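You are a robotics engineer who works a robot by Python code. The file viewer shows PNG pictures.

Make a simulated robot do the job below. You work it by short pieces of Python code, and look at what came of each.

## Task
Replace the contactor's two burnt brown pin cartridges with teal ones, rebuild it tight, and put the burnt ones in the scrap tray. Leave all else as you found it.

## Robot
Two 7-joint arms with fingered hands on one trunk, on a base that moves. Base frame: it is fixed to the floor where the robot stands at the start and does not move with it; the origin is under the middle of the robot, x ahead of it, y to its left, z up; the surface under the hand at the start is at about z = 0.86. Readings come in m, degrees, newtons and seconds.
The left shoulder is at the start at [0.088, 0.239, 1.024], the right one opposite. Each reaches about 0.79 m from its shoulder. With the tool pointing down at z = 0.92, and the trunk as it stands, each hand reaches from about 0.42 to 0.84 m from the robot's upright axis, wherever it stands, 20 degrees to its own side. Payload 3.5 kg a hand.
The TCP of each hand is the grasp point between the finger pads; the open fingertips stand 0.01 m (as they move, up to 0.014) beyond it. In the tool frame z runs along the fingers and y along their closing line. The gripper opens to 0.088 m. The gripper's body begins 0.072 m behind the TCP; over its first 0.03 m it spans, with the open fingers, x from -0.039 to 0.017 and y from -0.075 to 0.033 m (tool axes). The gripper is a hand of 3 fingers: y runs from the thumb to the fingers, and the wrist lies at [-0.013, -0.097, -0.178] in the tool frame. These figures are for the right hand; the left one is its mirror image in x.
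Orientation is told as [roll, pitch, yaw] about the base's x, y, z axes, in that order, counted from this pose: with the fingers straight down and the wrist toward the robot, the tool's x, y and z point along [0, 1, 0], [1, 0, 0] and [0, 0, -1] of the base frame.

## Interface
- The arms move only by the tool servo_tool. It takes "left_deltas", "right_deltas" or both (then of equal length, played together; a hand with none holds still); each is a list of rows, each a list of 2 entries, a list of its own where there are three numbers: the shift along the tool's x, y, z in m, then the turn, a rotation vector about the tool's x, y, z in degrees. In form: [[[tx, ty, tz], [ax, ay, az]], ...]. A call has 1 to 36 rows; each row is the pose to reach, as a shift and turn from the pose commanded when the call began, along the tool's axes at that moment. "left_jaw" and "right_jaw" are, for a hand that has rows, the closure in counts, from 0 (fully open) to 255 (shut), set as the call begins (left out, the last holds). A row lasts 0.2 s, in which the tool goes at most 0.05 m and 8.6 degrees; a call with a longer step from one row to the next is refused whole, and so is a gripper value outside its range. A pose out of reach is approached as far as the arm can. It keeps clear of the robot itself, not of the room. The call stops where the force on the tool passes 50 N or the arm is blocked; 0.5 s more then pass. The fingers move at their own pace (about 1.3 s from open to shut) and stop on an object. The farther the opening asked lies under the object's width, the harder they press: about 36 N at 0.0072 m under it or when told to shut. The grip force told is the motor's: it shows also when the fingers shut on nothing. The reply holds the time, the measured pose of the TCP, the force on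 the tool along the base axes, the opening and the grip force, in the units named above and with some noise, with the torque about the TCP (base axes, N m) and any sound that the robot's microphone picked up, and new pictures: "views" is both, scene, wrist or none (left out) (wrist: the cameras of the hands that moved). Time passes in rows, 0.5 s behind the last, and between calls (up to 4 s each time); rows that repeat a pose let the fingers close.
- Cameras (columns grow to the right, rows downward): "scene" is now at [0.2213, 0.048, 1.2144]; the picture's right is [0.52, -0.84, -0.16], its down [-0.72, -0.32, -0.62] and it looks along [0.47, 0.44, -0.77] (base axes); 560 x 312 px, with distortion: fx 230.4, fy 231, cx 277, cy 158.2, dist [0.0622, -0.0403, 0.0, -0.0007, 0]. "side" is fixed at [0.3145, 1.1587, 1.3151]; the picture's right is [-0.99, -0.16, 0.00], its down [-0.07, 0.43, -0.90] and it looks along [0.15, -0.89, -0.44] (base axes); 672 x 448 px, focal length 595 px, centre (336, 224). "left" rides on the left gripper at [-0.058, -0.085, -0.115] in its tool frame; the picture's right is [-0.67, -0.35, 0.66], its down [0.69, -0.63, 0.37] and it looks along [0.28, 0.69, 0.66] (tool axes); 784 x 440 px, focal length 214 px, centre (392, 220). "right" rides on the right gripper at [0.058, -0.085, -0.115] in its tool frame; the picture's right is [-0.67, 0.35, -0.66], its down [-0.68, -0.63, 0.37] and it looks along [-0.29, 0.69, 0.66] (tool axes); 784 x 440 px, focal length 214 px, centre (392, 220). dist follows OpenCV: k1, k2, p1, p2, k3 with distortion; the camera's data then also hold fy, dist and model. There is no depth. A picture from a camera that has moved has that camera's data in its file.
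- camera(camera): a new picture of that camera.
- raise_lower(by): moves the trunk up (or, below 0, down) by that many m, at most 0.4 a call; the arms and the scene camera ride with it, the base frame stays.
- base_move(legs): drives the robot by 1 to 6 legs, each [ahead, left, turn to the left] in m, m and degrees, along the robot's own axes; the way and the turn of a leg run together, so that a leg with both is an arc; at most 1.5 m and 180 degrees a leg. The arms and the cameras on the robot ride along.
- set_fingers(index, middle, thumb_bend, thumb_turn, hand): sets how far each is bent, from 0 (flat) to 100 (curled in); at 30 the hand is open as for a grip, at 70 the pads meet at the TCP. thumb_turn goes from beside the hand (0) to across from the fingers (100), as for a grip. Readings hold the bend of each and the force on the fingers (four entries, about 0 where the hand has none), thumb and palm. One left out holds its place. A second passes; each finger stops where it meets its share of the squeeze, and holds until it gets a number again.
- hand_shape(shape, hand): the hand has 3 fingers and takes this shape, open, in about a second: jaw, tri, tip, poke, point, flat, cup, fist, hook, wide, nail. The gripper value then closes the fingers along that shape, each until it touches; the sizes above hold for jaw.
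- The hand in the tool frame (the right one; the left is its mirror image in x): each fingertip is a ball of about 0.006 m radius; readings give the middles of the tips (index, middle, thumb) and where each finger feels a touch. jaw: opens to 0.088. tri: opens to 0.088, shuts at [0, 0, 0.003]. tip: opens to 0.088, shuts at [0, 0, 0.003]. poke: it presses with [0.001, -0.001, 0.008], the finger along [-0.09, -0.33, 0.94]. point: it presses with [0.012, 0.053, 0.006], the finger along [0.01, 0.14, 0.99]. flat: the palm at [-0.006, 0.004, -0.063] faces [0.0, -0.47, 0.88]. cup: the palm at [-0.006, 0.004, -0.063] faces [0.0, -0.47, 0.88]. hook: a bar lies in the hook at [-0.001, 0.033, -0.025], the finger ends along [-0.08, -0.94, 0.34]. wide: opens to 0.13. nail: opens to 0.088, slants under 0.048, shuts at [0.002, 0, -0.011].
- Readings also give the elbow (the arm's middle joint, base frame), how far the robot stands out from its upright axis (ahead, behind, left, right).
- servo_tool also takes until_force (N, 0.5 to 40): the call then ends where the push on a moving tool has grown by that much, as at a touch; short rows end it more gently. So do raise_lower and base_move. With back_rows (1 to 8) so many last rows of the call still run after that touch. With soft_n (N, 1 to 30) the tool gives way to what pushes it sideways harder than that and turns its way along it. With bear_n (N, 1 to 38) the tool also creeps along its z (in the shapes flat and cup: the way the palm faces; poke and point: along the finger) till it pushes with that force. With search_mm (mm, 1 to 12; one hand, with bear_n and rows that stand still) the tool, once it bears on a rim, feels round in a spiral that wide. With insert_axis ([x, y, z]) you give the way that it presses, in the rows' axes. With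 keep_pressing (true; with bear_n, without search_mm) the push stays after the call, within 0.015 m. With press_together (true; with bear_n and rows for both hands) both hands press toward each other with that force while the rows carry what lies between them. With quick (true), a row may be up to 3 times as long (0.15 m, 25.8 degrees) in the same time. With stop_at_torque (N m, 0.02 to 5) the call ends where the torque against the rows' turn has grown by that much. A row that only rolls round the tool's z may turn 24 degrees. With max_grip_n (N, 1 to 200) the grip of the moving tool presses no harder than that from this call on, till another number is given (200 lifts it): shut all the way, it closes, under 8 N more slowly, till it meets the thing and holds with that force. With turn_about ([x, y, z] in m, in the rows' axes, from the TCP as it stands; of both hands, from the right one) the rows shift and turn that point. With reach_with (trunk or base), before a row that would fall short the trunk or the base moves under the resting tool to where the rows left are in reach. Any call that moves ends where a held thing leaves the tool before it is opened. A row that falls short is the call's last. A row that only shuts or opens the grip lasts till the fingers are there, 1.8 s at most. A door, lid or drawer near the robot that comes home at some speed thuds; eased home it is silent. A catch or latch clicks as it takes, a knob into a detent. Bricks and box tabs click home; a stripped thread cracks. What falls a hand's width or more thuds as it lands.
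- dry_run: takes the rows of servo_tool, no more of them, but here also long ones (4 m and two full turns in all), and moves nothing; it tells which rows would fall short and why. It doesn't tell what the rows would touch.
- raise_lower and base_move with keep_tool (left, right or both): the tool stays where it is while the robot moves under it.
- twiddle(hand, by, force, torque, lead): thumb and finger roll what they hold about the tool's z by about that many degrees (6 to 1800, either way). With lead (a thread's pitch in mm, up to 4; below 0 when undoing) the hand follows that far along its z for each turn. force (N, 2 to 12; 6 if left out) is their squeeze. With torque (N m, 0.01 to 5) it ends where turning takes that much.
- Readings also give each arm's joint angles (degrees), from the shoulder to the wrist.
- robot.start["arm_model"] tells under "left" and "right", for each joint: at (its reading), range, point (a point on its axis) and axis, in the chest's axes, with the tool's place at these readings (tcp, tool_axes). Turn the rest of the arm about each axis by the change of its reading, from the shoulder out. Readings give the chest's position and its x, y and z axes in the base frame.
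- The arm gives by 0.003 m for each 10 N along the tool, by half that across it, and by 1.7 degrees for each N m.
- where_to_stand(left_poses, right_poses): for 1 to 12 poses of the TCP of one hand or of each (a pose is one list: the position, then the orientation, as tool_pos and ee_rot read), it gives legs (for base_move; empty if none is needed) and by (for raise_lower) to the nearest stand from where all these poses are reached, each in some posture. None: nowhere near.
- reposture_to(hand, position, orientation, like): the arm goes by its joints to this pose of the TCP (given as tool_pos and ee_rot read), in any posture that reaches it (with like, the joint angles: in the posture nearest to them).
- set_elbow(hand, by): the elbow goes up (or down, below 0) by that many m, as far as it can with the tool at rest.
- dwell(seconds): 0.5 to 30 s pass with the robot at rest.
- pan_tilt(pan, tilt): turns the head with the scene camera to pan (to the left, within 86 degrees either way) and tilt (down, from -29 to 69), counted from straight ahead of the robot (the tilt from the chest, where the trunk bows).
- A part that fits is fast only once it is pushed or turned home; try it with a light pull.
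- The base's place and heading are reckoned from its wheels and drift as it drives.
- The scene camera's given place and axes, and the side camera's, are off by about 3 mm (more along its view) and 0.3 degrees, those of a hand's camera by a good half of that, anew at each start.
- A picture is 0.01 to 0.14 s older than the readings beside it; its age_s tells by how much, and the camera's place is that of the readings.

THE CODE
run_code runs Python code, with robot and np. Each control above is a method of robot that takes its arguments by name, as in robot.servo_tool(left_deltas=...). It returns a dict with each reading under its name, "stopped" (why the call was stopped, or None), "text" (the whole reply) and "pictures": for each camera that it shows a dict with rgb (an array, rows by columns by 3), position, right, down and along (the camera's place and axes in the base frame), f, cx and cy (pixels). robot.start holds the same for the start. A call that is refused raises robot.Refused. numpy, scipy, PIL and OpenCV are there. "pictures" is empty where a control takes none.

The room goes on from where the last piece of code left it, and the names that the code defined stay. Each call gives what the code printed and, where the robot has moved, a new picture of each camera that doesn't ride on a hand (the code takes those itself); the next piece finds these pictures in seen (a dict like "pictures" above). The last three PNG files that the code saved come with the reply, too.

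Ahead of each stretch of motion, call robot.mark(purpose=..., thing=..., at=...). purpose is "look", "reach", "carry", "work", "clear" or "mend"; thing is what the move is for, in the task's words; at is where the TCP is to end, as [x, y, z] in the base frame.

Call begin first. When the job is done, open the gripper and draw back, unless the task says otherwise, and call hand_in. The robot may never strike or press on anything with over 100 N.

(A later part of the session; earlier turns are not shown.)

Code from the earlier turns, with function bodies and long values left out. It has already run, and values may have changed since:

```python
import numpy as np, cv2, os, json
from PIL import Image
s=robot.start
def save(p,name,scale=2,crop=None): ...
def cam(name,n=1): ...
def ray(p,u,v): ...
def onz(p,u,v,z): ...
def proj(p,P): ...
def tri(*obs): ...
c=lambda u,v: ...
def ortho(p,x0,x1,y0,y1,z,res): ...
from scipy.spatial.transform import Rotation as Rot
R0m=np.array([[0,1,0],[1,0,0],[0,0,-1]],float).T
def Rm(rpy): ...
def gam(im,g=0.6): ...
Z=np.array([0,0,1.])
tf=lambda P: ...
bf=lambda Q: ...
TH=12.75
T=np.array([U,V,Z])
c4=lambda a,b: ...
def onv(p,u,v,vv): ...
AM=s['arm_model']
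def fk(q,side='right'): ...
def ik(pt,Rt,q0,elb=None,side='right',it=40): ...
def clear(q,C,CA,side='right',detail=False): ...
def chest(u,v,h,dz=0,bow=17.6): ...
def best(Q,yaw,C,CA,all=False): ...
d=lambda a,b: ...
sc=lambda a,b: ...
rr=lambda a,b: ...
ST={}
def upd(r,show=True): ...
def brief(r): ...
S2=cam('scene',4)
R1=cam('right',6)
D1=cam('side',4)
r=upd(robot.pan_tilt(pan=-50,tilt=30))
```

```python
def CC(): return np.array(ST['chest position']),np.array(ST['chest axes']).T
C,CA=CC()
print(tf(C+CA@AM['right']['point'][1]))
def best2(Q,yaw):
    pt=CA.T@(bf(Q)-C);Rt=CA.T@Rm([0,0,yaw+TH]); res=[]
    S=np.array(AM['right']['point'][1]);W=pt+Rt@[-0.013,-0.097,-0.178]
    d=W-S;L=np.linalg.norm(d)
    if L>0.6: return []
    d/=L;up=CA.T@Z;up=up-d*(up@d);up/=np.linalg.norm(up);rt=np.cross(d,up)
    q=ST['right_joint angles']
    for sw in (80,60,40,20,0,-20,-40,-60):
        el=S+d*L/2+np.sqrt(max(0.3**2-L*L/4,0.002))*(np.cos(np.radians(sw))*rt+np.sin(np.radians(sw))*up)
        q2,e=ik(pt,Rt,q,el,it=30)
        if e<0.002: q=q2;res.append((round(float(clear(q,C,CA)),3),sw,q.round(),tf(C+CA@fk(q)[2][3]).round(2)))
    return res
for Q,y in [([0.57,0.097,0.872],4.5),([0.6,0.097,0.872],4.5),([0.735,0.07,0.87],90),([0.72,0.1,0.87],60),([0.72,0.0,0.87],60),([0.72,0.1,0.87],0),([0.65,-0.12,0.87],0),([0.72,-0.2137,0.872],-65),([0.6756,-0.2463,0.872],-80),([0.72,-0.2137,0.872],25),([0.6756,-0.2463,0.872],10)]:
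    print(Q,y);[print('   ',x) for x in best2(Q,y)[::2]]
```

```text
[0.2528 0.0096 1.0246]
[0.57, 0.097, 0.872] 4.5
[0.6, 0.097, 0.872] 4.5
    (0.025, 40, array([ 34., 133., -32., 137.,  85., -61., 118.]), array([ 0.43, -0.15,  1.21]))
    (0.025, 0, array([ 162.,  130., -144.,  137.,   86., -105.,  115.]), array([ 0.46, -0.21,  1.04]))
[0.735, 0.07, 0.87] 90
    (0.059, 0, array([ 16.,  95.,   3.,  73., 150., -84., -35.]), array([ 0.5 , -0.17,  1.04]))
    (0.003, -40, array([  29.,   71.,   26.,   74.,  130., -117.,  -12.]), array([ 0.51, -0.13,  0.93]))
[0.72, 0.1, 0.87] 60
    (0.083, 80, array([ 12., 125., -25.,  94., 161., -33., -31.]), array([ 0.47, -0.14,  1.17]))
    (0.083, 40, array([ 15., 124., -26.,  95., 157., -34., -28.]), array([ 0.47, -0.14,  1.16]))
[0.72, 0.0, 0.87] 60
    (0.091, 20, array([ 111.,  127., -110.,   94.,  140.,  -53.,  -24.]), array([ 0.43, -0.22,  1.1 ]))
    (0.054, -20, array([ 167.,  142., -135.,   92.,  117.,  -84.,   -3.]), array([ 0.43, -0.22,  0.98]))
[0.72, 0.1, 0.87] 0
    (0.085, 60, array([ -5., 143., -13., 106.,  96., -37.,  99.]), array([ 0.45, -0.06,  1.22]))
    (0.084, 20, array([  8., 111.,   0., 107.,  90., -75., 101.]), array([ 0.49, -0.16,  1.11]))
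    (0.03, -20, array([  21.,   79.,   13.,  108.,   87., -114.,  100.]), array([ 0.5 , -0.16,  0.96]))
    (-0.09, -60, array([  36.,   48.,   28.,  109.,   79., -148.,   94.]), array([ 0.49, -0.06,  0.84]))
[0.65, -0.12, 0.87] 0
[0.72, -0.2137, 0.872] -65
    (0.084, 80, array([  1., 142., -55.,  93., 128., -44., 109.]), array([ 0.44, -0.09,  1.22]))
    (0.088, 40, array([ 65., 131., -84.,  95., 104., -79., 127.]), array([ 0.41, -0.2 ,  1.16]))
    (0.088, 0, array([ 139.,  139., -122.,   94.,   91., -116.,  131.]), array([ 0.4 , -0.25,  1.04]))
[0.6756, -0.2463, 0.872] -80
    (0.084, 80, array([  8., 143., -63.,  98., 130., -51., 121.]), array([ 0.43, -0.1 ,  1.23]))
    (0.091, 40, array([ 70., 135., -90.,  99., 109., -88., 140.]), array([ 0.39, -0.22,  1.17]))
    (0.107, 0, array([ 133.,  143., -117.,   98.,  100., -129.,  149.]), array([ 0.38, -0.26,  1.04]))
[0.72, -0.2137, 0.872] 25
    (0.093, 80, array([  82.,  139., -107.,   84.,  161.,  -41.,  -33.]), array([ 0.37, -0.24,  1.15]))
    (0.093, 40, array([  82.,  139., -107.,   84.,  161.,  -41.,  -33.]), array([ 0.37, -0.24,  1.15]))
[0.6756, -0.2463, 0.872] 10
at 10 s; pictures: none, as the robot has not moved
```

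```python
CAM_T=np.array([0.058,-0.085,-0.115])
ps=[robot.camera(camera='right') for i in range(6)]
print(ps[0]['text']); print(np.array([p['pictures']['right']['position'] for p in ps]));print(np.array([p['pictures']['right']['along'] for p in ps]))
# camera mount as told, from the readings
def rel(p,pos,rot):
    R=Rm(rot); return R.T@(p['position']-np.array(pos)), R.T@np.array([p['right'],p['down'],p['along']]).T
print(rel(ps[0]['pictures']['right'],ST['right_tool_pos'],ST['right_ee_rot']))
print(rel(s['pictures']['right'],s['right_tool_pos'],s['right_ee_rot']))
print(rel(R1,[0.6061, 0.1537, 1.055],[0.1, 0.2, 39.3]))
R2=cam('right',6);save(R2,'r.png',2)
```

```text
taken
[[0.504  0.1372 1.1694]
 [0.504  0.1372 1.1694]
 [0.504  0.1372 1.1694]
 [0.504  0.1372 1.1694]
 [0.504  0.1372 1.1694]
 [0.504  0.1372 1.1694]]
[[ 0.7177  0.2118 -0.6635]
 [ 0.7177  0.2118 -0.6635]
 [ 0.7177  0.2118 -0.6635]
 [ 0.7177  0.2118 -0.6635]
 [ 0.7177  0.2118 -0.6635]
 [ 0.7177  0.2118 -0.6635]]
(array([ 0.0588, -0.0834, -0.1146]), array([[-0.6709, -0.6847, -0.2847],
       [ 0.3486, -0.6302,  0.6939],
       [-0.6545,  0.3662,  0.6616]]))
(array([ 0.0587, -0.0836, -0.1171]), array([[-0.6705, -0.6851, -0.2846],
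       [ 0.3502, -0.6305,  0.6927],
       [-0.6541,  0.3648,  0.6627]]))
(array([ 0.0587, -0.0853, -0.1147]), array([[-0.668 , -0.6874, -0.2852],
       [ 0.3476, -0.6271,  0.6971],
       [-0.658 ,  0.3666,  0.6578]]))
at 10 s; pictures: r.png
```

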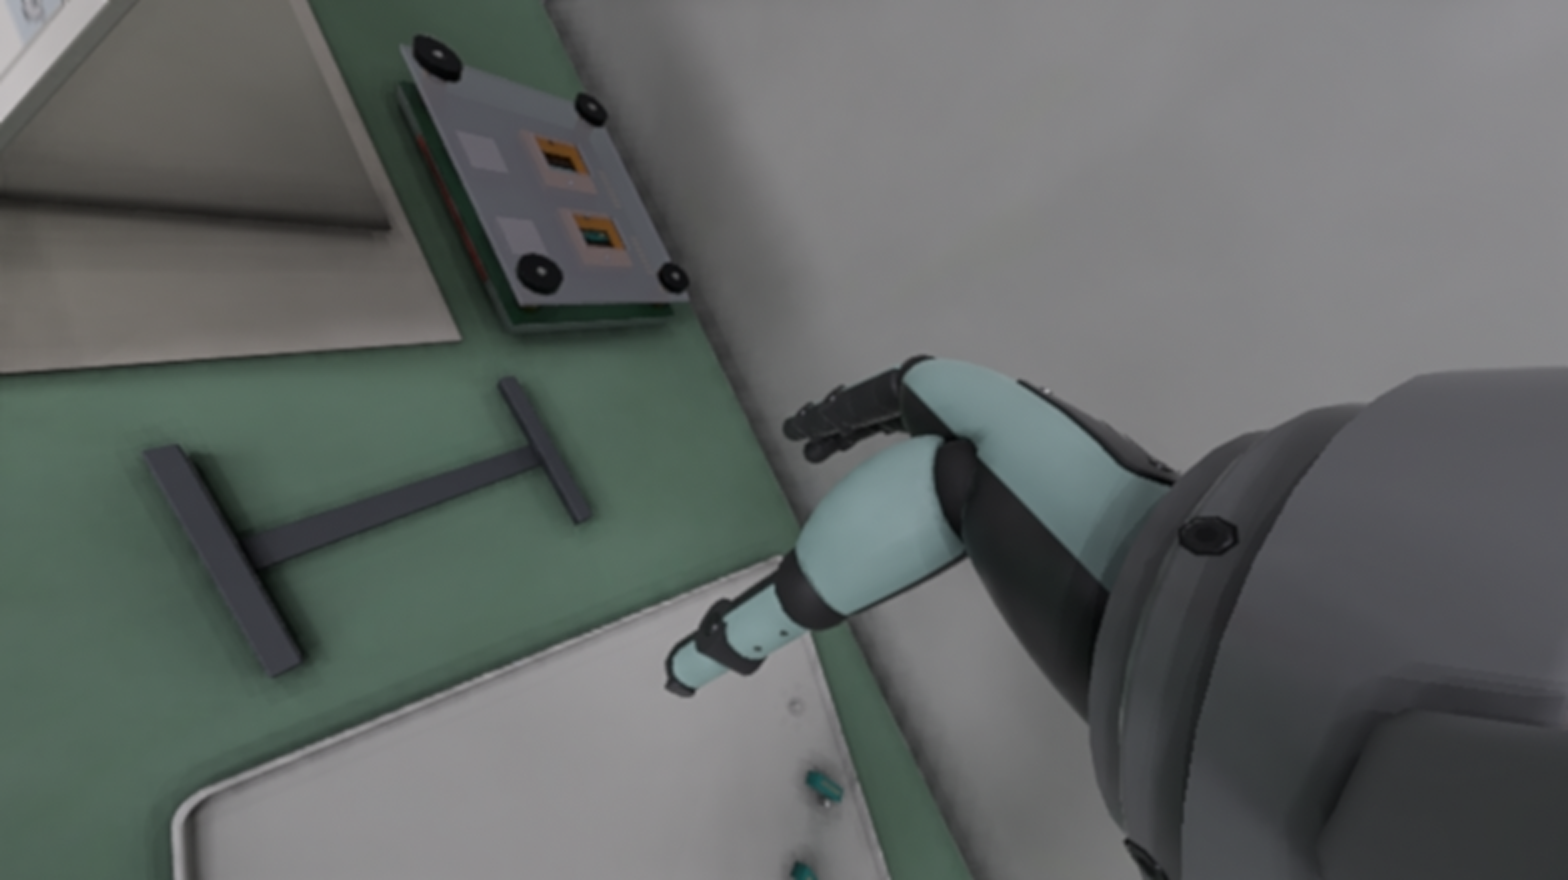

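```python
from scipy.interpolate import PchipInterpolator
CMD={}
def sync():
    CMD['p']=np.array(ST['right_tool_pos'],float);CMD['R']=Rm(ST['right_ee_rot'])
def pose(w):
    w=list(w)+[0,0][:6-len(w)] if len(w)<6 else list(w)
    return bf(w[:3]), T.T@Rot.from_euler('xyz',[w[4],w[5],0],degrees=True).as_matrix()@T@Rm([0,0,w[3]+TH])
def cur():
    Rr=CMD['R']@R0m.T; return np.r_[tf(CMD['p']),np.degrees(np.arctan2(Rr[1,0],Rr[0,0]))-TH]
def plan(wps,step=0.035,rstep=7.0,hold=0,n=None):
    Ps=[CMD['p']]+[pose(w)[0] for w in wps];Rs=[CMD['R']]+[pose(w)[1] for w in wps]
    rv=[np.zeros(3)]
    for R in Rs[1:]:
        v=Rot.from_matrix(CMD['R'].T@R).as_rotvec(degrees=True);rv.append(v)
    X=np.hstack([np.array([CMD['R'].T@(p-CMD['p']) for p in Ps]),np.array(rv)])
    seg=np.maximum(np.maximum(np.linalg.norm(np.diff(X[:,:3],axis=0),axis=1)/step,np.linalg.norm(np.diff(X[:,3:],axis=0),axis=1)/rstep),1e-3)
    sN=np.r_[0,np.cumsum(seg)];f=PchipInterpolator(sN,X)
    N=n or max(1,int(np.ceil(sN[-1]*1.25)))
    while True:
        t=np.arange(1,N+1)/N; e=0.55*t+0.45*(3*t*t-2*t**3)
        Y=f(e*sN[-1]); D=np.diff(np.vstack([np.zeros(6),Y]),axis=0)
        if np.linalg.norm(D[:,:3],axis=1).max()<0.048 and np.linalg.norm(D[:,3:],axis=1).max()<8.4: break
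        N+=1
    Y=np.vstack([Y]+[Y[-1:]]*hold)
    return [[[round(float(a),5) for a in y[:3]],[round(float(a),3) for a in y[3:]]] for y in Y],Ps[-1],Rs[-1]
LOG=[]
def go(wps,jaw=None,step=0.035,rstep=7.0,hold=0,n=None,dry=False,show=True,**kw):
    if not hasattr(wps[0],'__len__'): wps=[wps]
    rows,p,R=plan(wps,step,rstep,hold,n)
    if dry:
        t=robot.dry_run(right_deltas=rows[:36])['text'];print(len(rows),t.split('\n')[0]);return t
    assert len(rows)<=36,len(rows)
    if jaw is not None: kw['right_jaw']=int(jaw)
    r=upd(robot.servo_tool(right_deltas=rows,**kw),show)
    if r['stopped'] or 'bear_n' in kw or 'soft_n' in kw: sync()
    else: CMD['p']=p;CMD['R']=R;LOG.append((p,R,np.array(ST['right_tool_pos']),np.array(ST['right_ee_rot'])))
    if show: arm()
    return r
def arm():
    C,CA=CC();d=clear(ST['right_joint angles'],C,CA,detail=True);k=min(d,key=d.get)
    print('    q',ST['right_joint angles'],'elbow',tf(ST['right_elbow']).round(3),'clear',k,round(d[k],3),'trunk',ST['trunk travel left (down, up)'][0])
def mark(pu,th,Q): robot.mark(purpose=pu,thing=th,at=[float(x) for x in bf(Q[:3])])
PICS=[]
def shot(n=4):
    p=cam('right',n);p['tp']=np.array(ST['right_tool_pos']);p['tr']=np.array(ST['right_ee_rot']);p['tips']=np.array(ST['right_fingertips']);p['cmd']=dict(CMD);PICS.append(p);return p
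sync();R2=shot(6)
W1=[[0.675,0.10,1.0,62],[0.667,0.203,0.965,90]]
go(W1,dry=True)
mark('reach','first thumb nut',W1[-1])
r=upd(robot.hand_shape(shape='tip',hand='right'));print(ST['right_fingertips'],ST['right_bend'])
r=go(W1,jaw=105);print(ST['right_fingertips'],ST['right_bend'])
R3=shot();save(gam(R3['rgb'],0.8),'r.png',2)
```

```text
12 every row is in reach
t 11.3 uvz [0.6223 0.0061 1.0546] rot -0.1 0.2 26.1 F [0.8 0.1 0.7] tq [-0.03, 0.01, -0.01] w 0.0862 g 0.0 ff [0.0, 0.1, 0.1, 0.0, 0.0, 0.1]
[[-0.0001, 0.0478, 0.0025], [-0.0077, -0.0026, -0.0384], [0.0004, -0.0501, 0.0008]] [31.0, 92.0, 33.0, 97.0]
t 14.9 uvz [0.6655 0.2026 0.967 ] rot -0.2 -0.2 90.0 F [ 0.1 -0.6  0.2] tq [-0.03, 0.01, -0.01] w 0.0519 g 0.1 ff [0.1, 0.0, 0.1, 0.0, 0.0, 0.0]
    {"right joints allow a turn about the tool's z of": [130.0, -30.0]}
    q [93.5, 104.3, -67.9, 92.6, 146.7, -74.9, -13.2] elbow [ 0.506 -0.126  1.109] clear cam 0.067 trunk -0.114
[[0.0005, 0.0313, 0.003], [-0.0066, -0.0032, -0.0403], [-0.0001, -0.0332, 0.0033]] [47.0, 93.0, 45.0, 99.0]
at 15 s; pictures: scene, side, r.png
```

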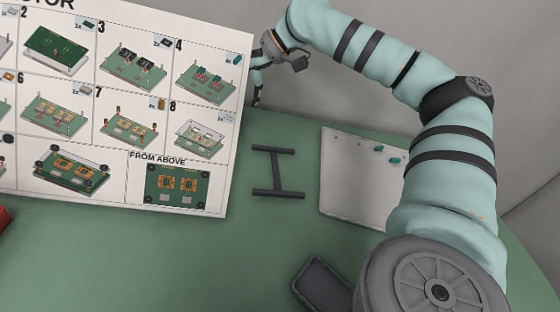

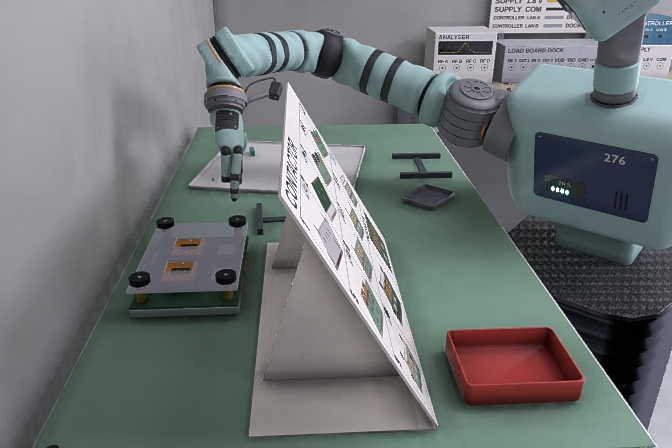

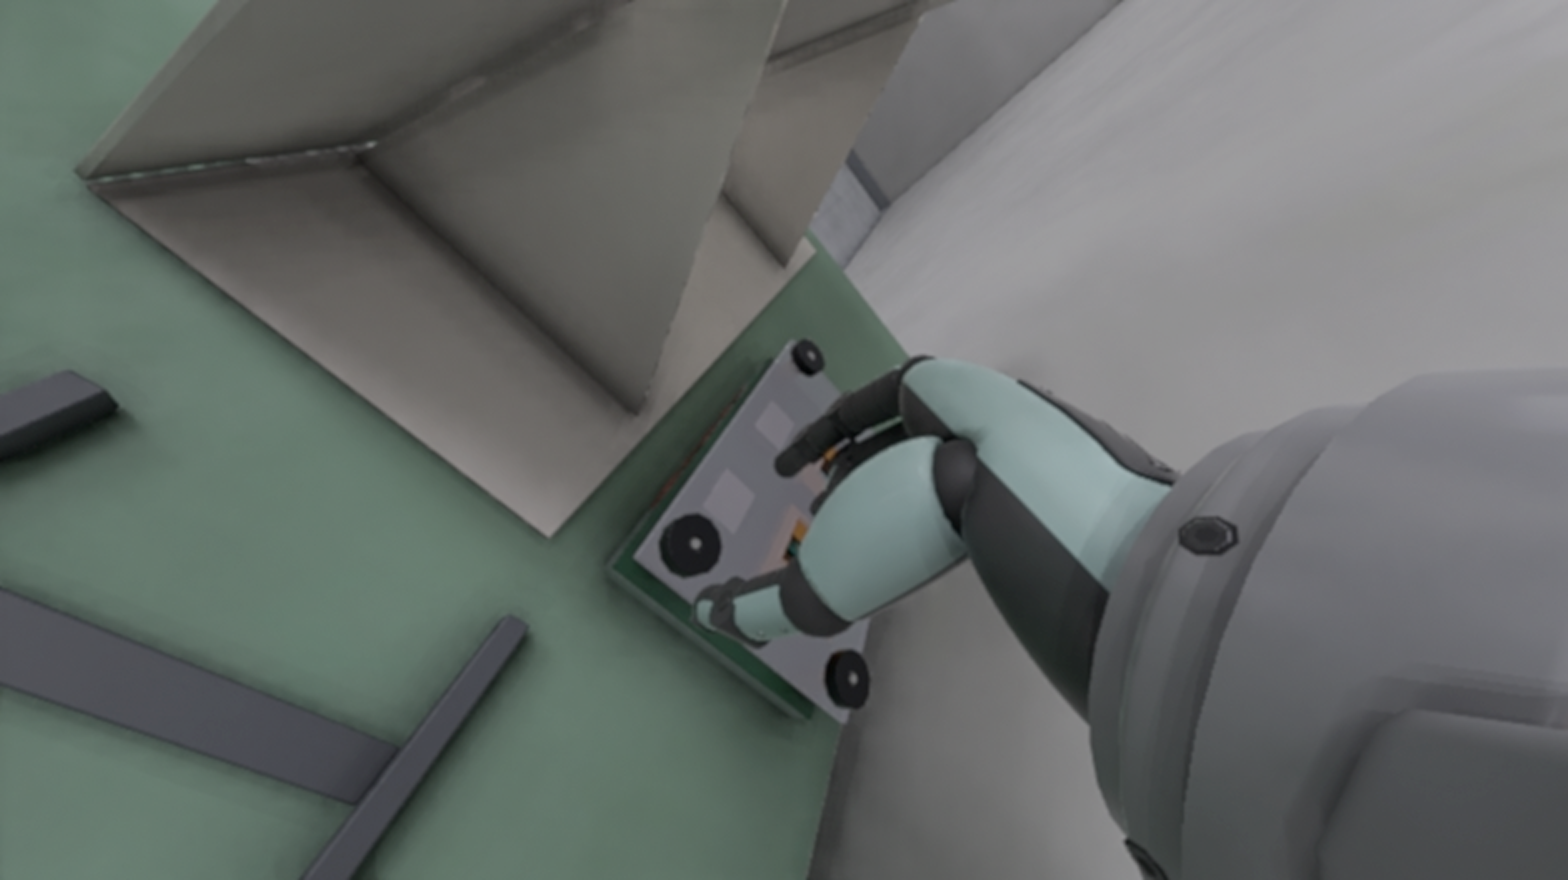

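```python
def blob(p,u,v,r=4,dark=False):
    g=p['rgb'].astype(float).mean(2)
    if dark: g=255-g
    for it in range(3):
        x0,y0=int(round(u-0.5)),int(round(v-0.5));w=g[y0-r:y0+r+1,x0-r:x0+r+1]
        yy,xx=np.mgrid[-r:r+1,-r:r+1];m=(xx**2+yy**2<=r*r+1)
        lo=np.percentile(w[m],30);ww=np.clip(w-lo-0.25*(w[m].max()-lo),0,None)*m
        u=x0+0.5+(ww*xx).sum()/ww.sum();v=y0+0.5+(ww*yy).sum()/ww.sum()
    return u,v
obs={'RR':[(R2,541/2,271/2),(R3,696/2,544/2)],'RW':[(R2,675/2,276/2),(R3,853/2,679/2)],'LR':[(R2,437/2,54/2),(R3,812/2,356/2)],'LW':[(R2,591/2,108/2)]}
for k in obs:
    obs[k]=[(p,*blob(p,u,v,3)) for p,u,v in obs[k]]
    if len(obs[k])>1: P,e=tri(*obs[k]);print(k,tf(P),e)
    print('   on z',[tf(onz(*o,0.915)) for o in obs[k]])
print(rel(R3,R3['tp'],R3['tr']))
def overlay(p,pts,crop,scale,name,g=0.7,circ=None,lines=None):
    im=cv2.resize(gam(p['rgb'],g)[crop[1]:crop[3],crop[0]:crop[2]],None,fx=scale,fy=scale,interpolation=cv2.INTER_CUBIC)
    f=lambda P:(proj(p,P)-crop[:2])*scale
    for P in pts:
        x=f(P);cv2.drawMarker(im,(int(x[0]),int(x[1])),(255,0,0),cv2.MARKER_CROSS,10,1)
    for Ls in (lines or []):
        cv2.polylines(im,[np.round(f(np.array(Ls))*16).astype(np.int32)],False,(255,255,0),1,cv2.LINE_AA,4)
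    if name: Image.fromarray(im).save(name)
    return im
def circle(Q,r): a=np.linspace(0,2*np.pi,40);return bf(np.array(Q)+r*np.stack([np.cos(a),np.sin(a),0*a],1))
def sphere(p,P,r=0.006):
    d=P-p['position'];d/=np.linalg.norm(d);a=np.cross(d,Z);a/=np.linalg.norm(a);b=np.cross(d,a);t=np.linspace(0,2*np.pi,40)[:,None]
    return P+r*(a*np.cos(t)+b*np.sin(t))
Q=tf(tri(*obs['RR'])[0])
Rt=Rm(R3['tr']);tips=[R3['tp']+Rt@t for t in R3['tips']]
overlay(R3,[bf(Q)],(295,205,425,335),10,'r.png',lines=[circle(Q,0.0135),circle(Q-[0,0,0.009],0.0135)]+[sphere(R3,t) for t in tips])
D2=cam('side',4)
overlay(D2,[bf(Q)],(195,130,275,250),10,'a.png',lines=[circle(Q,0.0135),circle(Q-[0,0,0.009],0.0135)]+[sphere(D2,t) for t in tips]);
```

```text
RR [0.6686 0.2112 0.9117] [array([0.2, 0.2]), array([-0. , -0.3])]
   on z [array([0.6665, 0.209 , 0.915 ]), array([0.6675, 0.2092, 0.915 ])]
RW [0.7771 0.2072 0.9168] [array([ 0.4, -0.2]), array([-0.8, -0.2])]
   on z [array([0.7778, 0.208 , 0.915 ]), array([0.78  , 0.2085, 0.915 ])]
LR [0.669  0.3844 0.9116] [array([ 0.1, -0.1]), array([-0.1,  0.1])]
   on z [array([0.667 , 0.3795, 0.915 ]), array([0.6679, 0.3794, 0.915 ])]
   on z [array([0.7783, 0.378 , 0.915 ])]
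(array([ 0.0575, -0.0831, -0.1158]), array([[-0.671 , -0.6849, -0.2844],
       [ 0.3475, -0.6292,  0.6951],
       [-0.6552,  0.3676,  0.6602]]))
at 15 s; pictures: r.png, a.png
```

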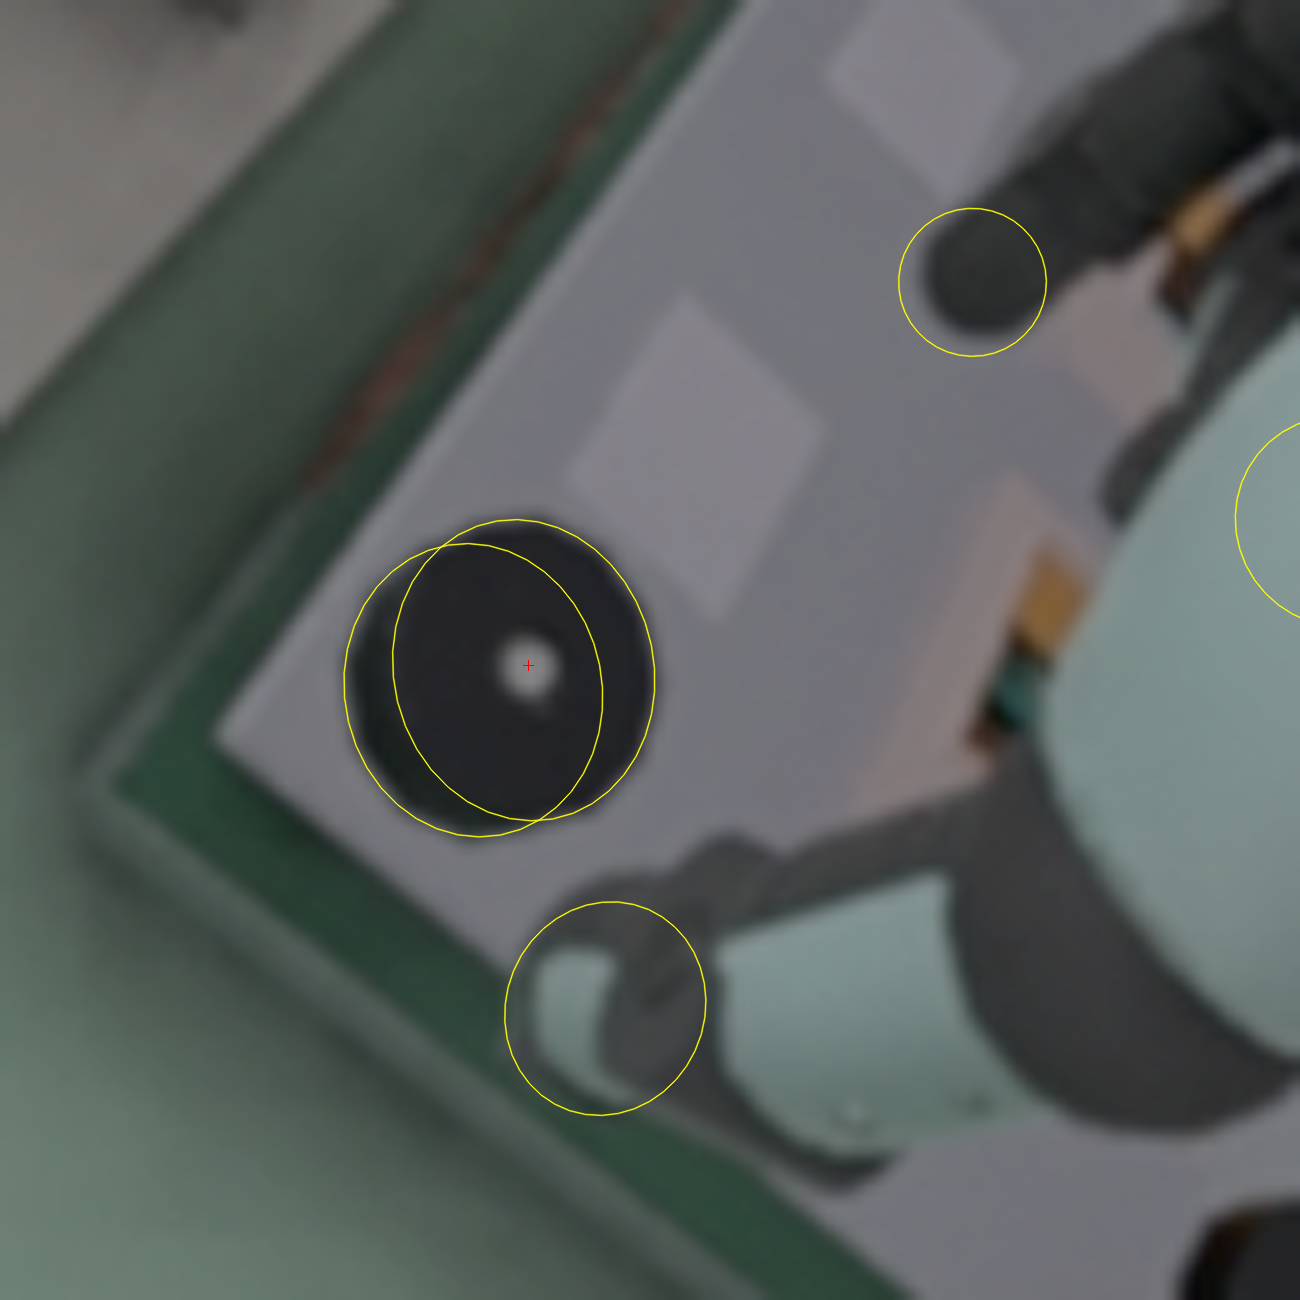

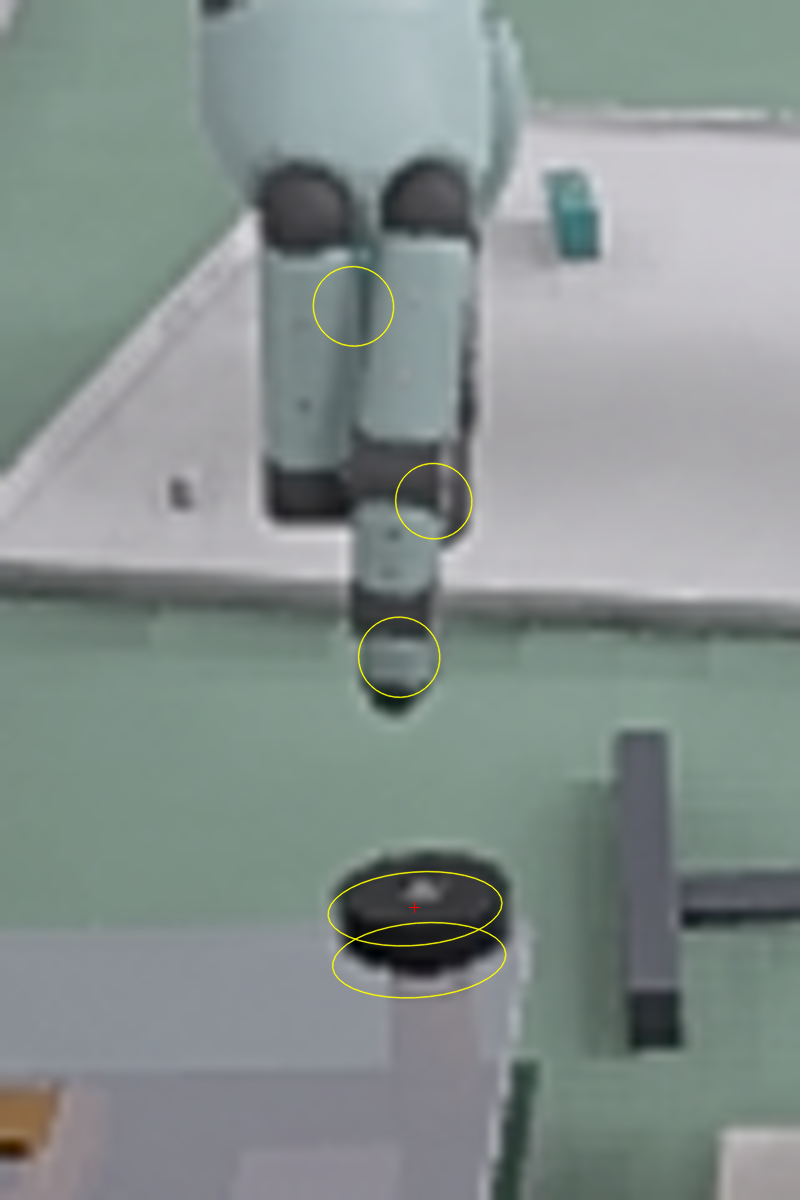

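```python
def fkw():
    C,CA=CC();p,R,_,_=fk(ST['right_joint angles']);return tf(C+CA@p)
print('fk',fkw())
sync()
mark('reach','first thumb nut',[0.6675,0.2095,0.914])
r=go([[0.6675,0.2095,0.935,90],[0.6675,0.2095,0.920,90]],jaw=138,step=0.012)
print('fk',fkw(),ST['right_fingertips'])
R4=shot();print(rel(R4,R4['tp'],R4['tr']))
Rt=Rm(R4['tr']);tips=[R4['tp']+Rt@t for t in R4['tips']]
Q=np.array([0.6675,0.2095,0.914])
overlay(R4,[bf(Q)],(315,205,435,325),10,'r.png',lines=[circle(Q,0.013),circle(Q-[0,0,0.009],0.013)]+[sphere(R4,t) for t in tips])
D2=cam('side',4)
overlay(D2,[bf(Q)],(205,170,275,250),12,'a.png',lines=[circle(Q,0.013),circle(Q-[0,0,0.009],0.013)]+[sphere(D2,t) for t in tips]);
```

```text
fk [0.6638 0.2006 0.9699]
t 16.3 uvz [0.6679 0.2092 0.9187] rot -0.1 0.4 90.0 F [-0.6  1.1 -0.1] tq [-0.03, 0.0, -0.01] w 0.0397 g 0.0 ff [0.1, 0.0, 0.0, 0.0, 0.1, 0.1]
    {"right joints allow a turn about the tool's z of": [130.0, -40.0]}
    q [88.1, 102.8, -69.6, 94.1, 143.3, -66.6, -17.8] elbow [ 0.51  -0.122  1.103] clear cam 0.076 trunk -0.114
fk [0.6668 0.2071 0.9212] [[-0.0002, 0.0248, 0.003], [-0.0064, -0.0034, -0.0391], [-0.0002, -0.0275, 0.0024]]
(array([ 0.0575, -0.0835, -0.1154]), array([[-0.6705, -0.685 , -0.2852],
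       [ 0.3468, -0.629 ,  0.6958],
       [-0.6559,  0.3676,  0.6593]]))
at 16 s; pictures: scene, side, r.png, a.png
```

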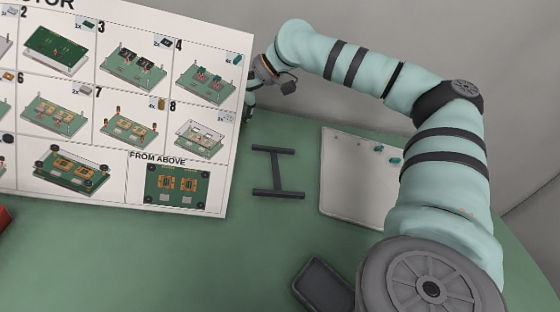

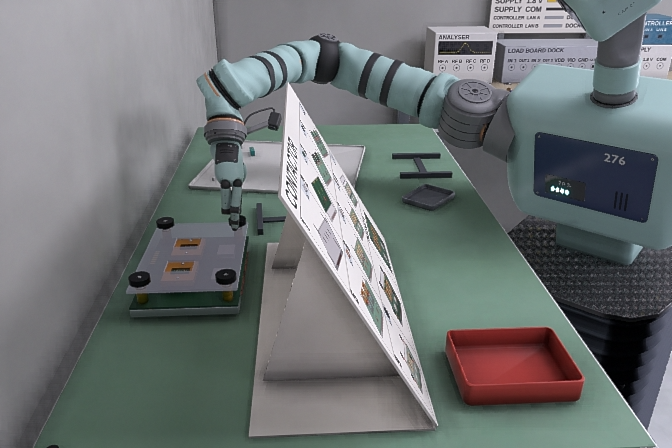

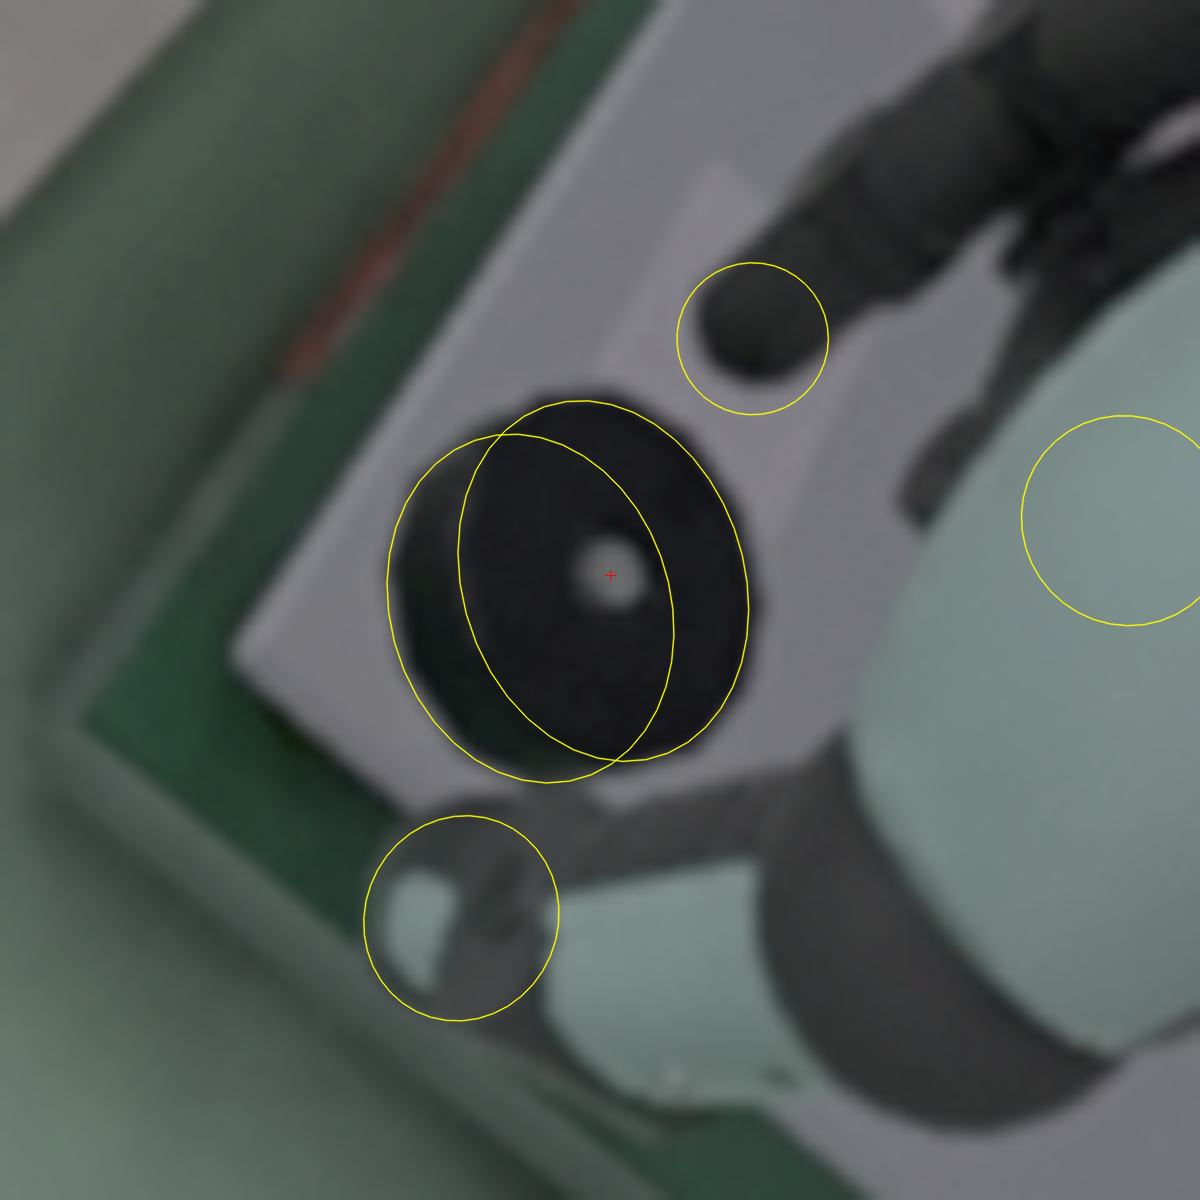

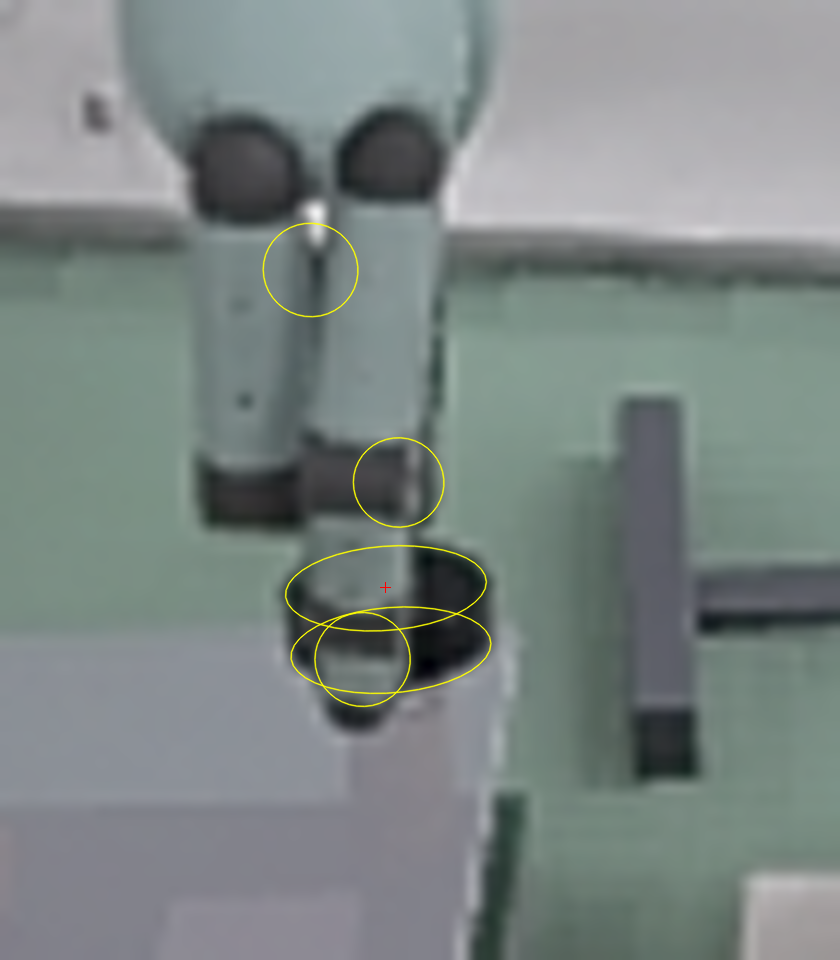

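```python
r=go([0.6675,0.2100,0.9095,90],n=10,until_force=2.5)
print(r['text'].split('right_tool_pos')[1])
```

```text
t 18.5 uvz [0.6676 0.2095 0.9127] rot -0.2 0.1 90.0 F [1.  0.9 5.1] tq [-0.02, 0.03, 0.01] w 0.0404 g 0.1 ff [0.3, 0.1, 0.1, 0.0, 0.0, 0.0]
    {"right joints allow a turn about the tool's z of": [130.0, -50.0]}
    q [87.0, 102.7, -69.7, 94.5, 143.0, -64.6, -19.0] elbow [ 0.515 -0.124  1.101] clear cam 0.078 trunk -0.114
: [0.6049, 0.3517, 0.9127]
right_ee_rot: [-0.2, 0.1, 102.7]
right_ft_force: [0.8, 1.1, 5.1]
right_wrist_torque: [-0.02, 0.03, 0.01]
right_gripper_width: 0.0404
right_grip_force: 0.1
right_shape: tip
right_bend: [52.0, 93.0, 52.0, 100.0]
right_finger forces: [0.3, 0.1, 0.1, 0.0, 0.0, 0.0]
right_fingertips: [[-0.0005, 0.0259, 0.0039], [-0.0064, -0.0034, -0.0391], [-0.0002, -0.0275, 0.0024]]
right_touch: [[0.0033, 0.0277, 0.0093], -, -]
right_joint angles: [87.0, 102.7, -69.7, 94.5, 143.0, -64.6, -19.0]
right_elbow: [0.5297, -0.0072, 1.1009]
right joints allow a turn about the tool's z of: [130.0, -50.0]
trunk travel left (down, up): [-0.114, 0.341]
robot x, y, heading: [-0.0171, 0.0761, 59.9]
stands out: [0.588, 0.258, 0.604, 0.582]
chest position: [0.0109, 0.1321, 1.0254]
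chest axes: [[0.4779, 0.8247, -0.3025], [-0.8653, 0.5012, -0.0006], [0.1511, 0.262, 0.9532]]
head pan, tilt: [-50.0, 30.0]
at 19 s; pictures: scene, side
```

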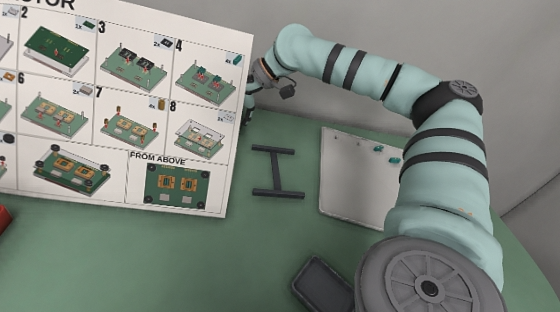

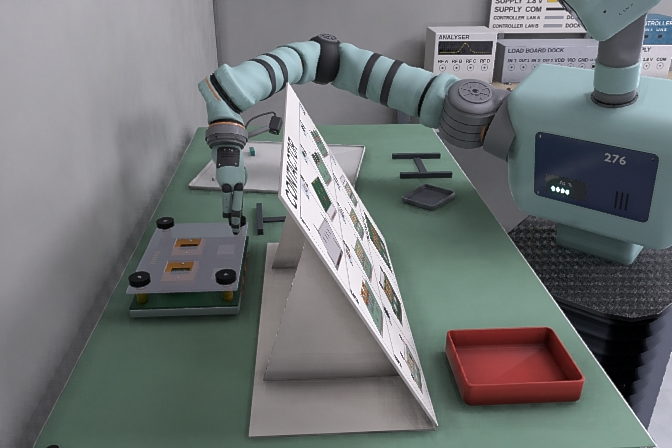

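```python
mark('work','first thumb nut',[0.6675,0.21,0.9145])
r=go([0.6675,0.2100,0.9148,90],n=1)
r=upd(robot.twiddle(hand='right',by=-360,lead=-1.5,force=8));sync()
print(r['text'].split('left_tool_pos')[0]); print(ST['right_fingertips']);arm()
R5=shot()
Rt=Rm(R5['tr']);tips=[R5['tp']+Rt@t for t in R5['tips']]
overlay(R5,[bf(Q)],(315,205,435,325),10,'r.png',lines=[circle(Q,0.0135),circle(Q-[0,0,0.008],0.0135)]+[sphere(R5,t) for t in tips])
D2=cam('side',4)
overlay(D2,[bf(Q)],(205,170,275,250),12,'a.png',lines=[circle(Q,0.0135),circle(Q-[0,0,0.008],0.0135)]+[sphere(D2,t) for t in tips]);
```

```text
t 19.2 uvz [0.6689 0.2098 0.9142] rot 0.0 0.3 90.0 F [ 1.1  0.  -0.6] tq [-0.01, 0.01, 0.02] w 0.04 g 0.0 ff [0.0, 0.0, 0.0, 0.0, 0.0, 0.0]
    {"right joints allow a turn about the tool's z of": [130.0, -40.0]}
    q [87.3, 102.7, -69.5, 94.3, 143.1, -65.7, -18.4] elbow [ 0.512 -0.125  1.104] clear cam 0.078 trunk -0.114
t 82.3 uvz [0.6667 0.2083 0.9168] rot 0.5 -0.1 109.7 F [-0.7 -0.3  0.3] tq [-0.01, 0.01, 0.02] w 0.031 g 0.1 ff [0.0, 0.0, 0.0, 0.1, 0.0, 0.1]
    {'fingers rolled': -310.0, 'strokes': 6}
t: 82.3

[[0.0009, 0.0219, 0.0034], [-0.0089, -0.0042, -0.0405], [0.0012, -0.0234, 0.0029]]
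    q [67.9, 93.7, -41.9, 83.4, 152.8, -88.4, -29.3] elbow [ 0.529 -0.105  1.063] clear palm 0.085 trunk -0.113
at 82 s; pictures: scene, side, r.png, a.png
```

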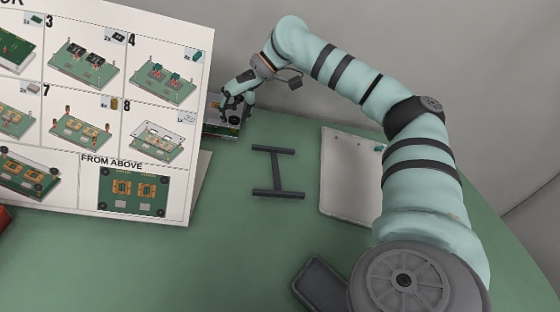

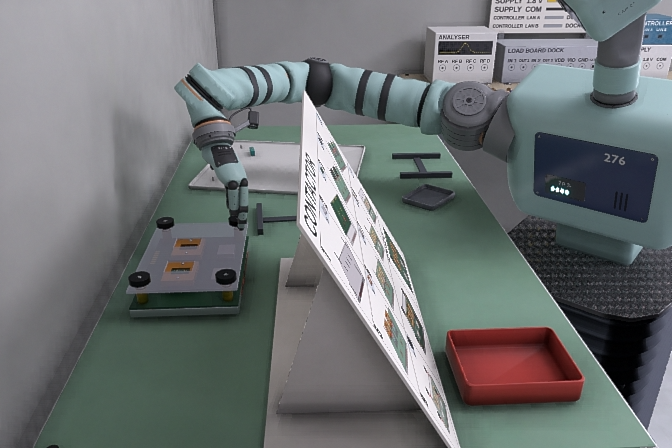

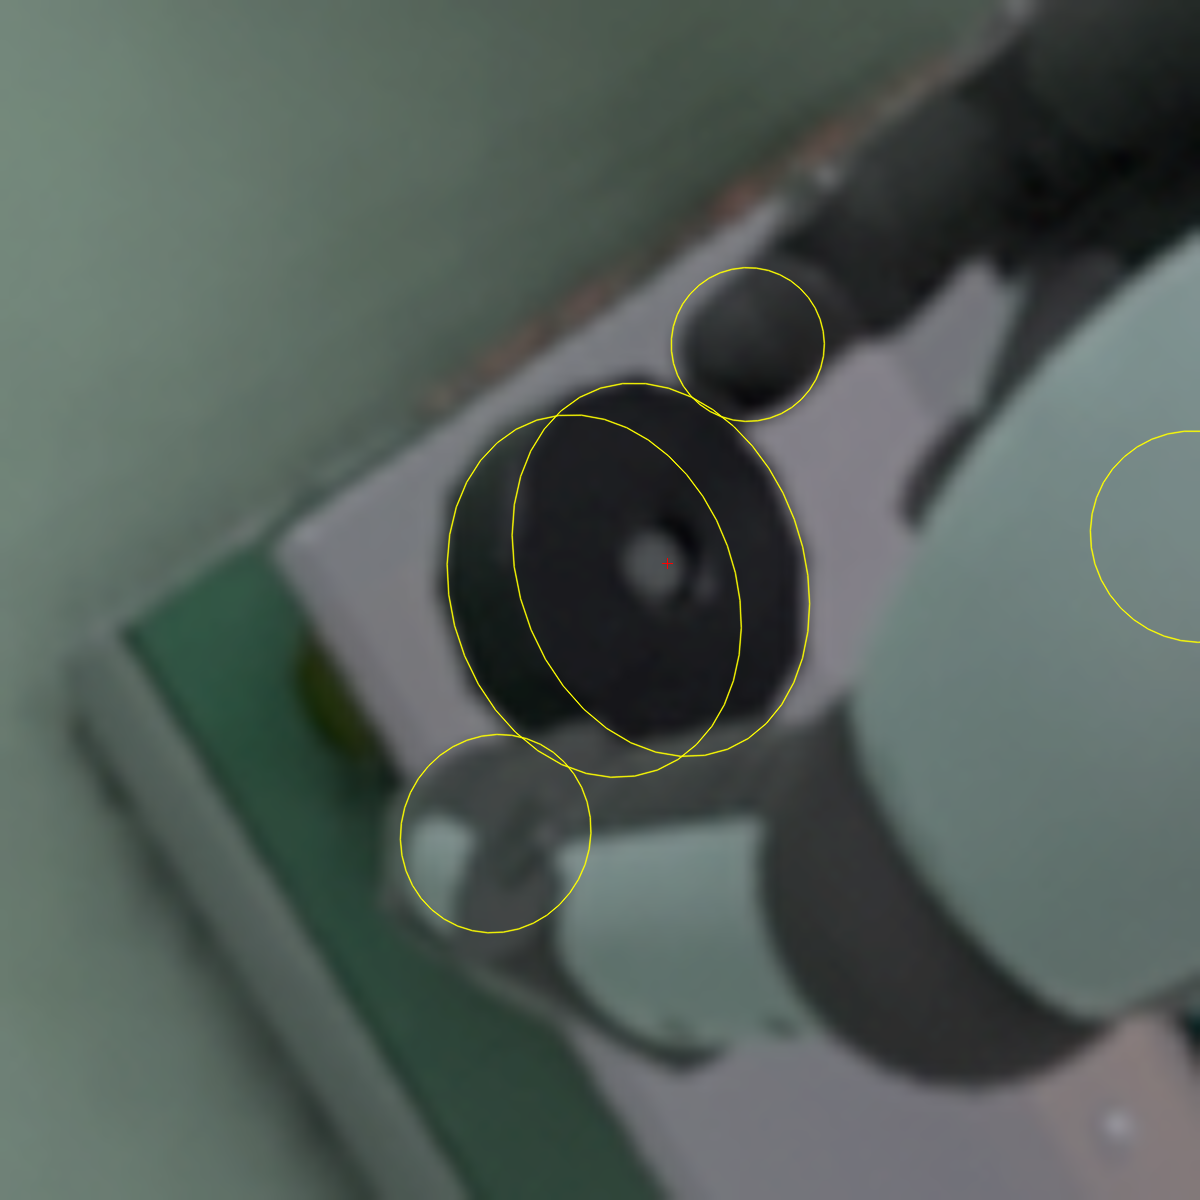

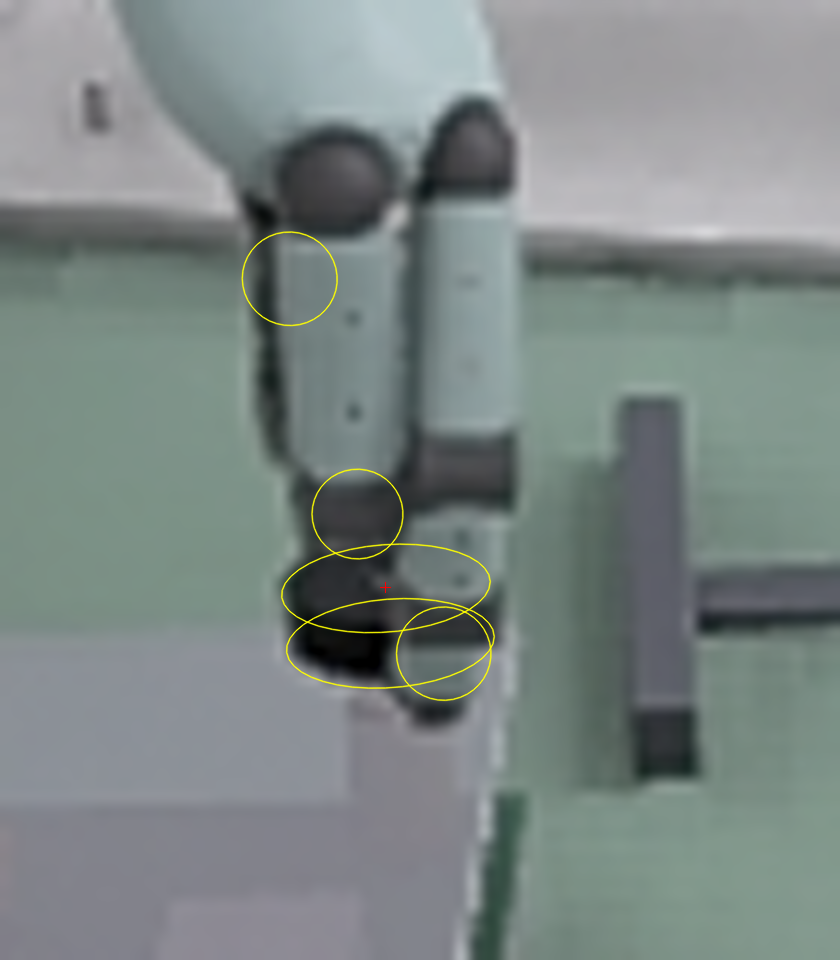

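```python
print(r['text'][:300]); print({k:v for k,v in r.items() if not k.startswith(('left_','right_')) and k not in('text',)})
S3=cam('scene',4);D3=cam('side',6)
save(D3,'a.png',4,(230,60,500,448))
save(S3,'l.png',3)
save(gam(R5['rgb']),'r.png',2)
```

```text
t: 82.3
left_tool_pos: [-0.2209, 0.551, 1.1197]
left_ee_rot: [0.0, 0.1, 59.8]
left_ft_force: [0.1, -0.7, 0.0]
left_mean force: [0.13, -0.1, 0.0]
left_wrist_torque: [0.0, -0.02, -0.01]
left_gripper_width: 0.0876
left_grip_force: 0.0
left_shape: jaw
left_bend: [30.0, 30.0, 30.0, 97.0]
left_finger forc
{'stopped': None, 't': 82.3, 'trunk travel left (down, up)': [-0.113, 0.341], 'robot x, y, heading': [-0.0171, 0.0761, 59.9], 'stands out': [0.582, 0.258, 0.603, 0.582], 'chest position': [0.0124, 0.1334, 1.0255], 'chest axes': [[0.4775, 0.8245, -0.3036], [-0.8653, 0.5012, 0.0001], [0.1523, 0.2627, 0.9528]], 'head pan, tilt': [-50.0, 30.0], 'fingers rolled': -310.0, 'strokes': 6, 'pictures': {}}
at 82 s; pictures: a.png, l.png, r.png
```

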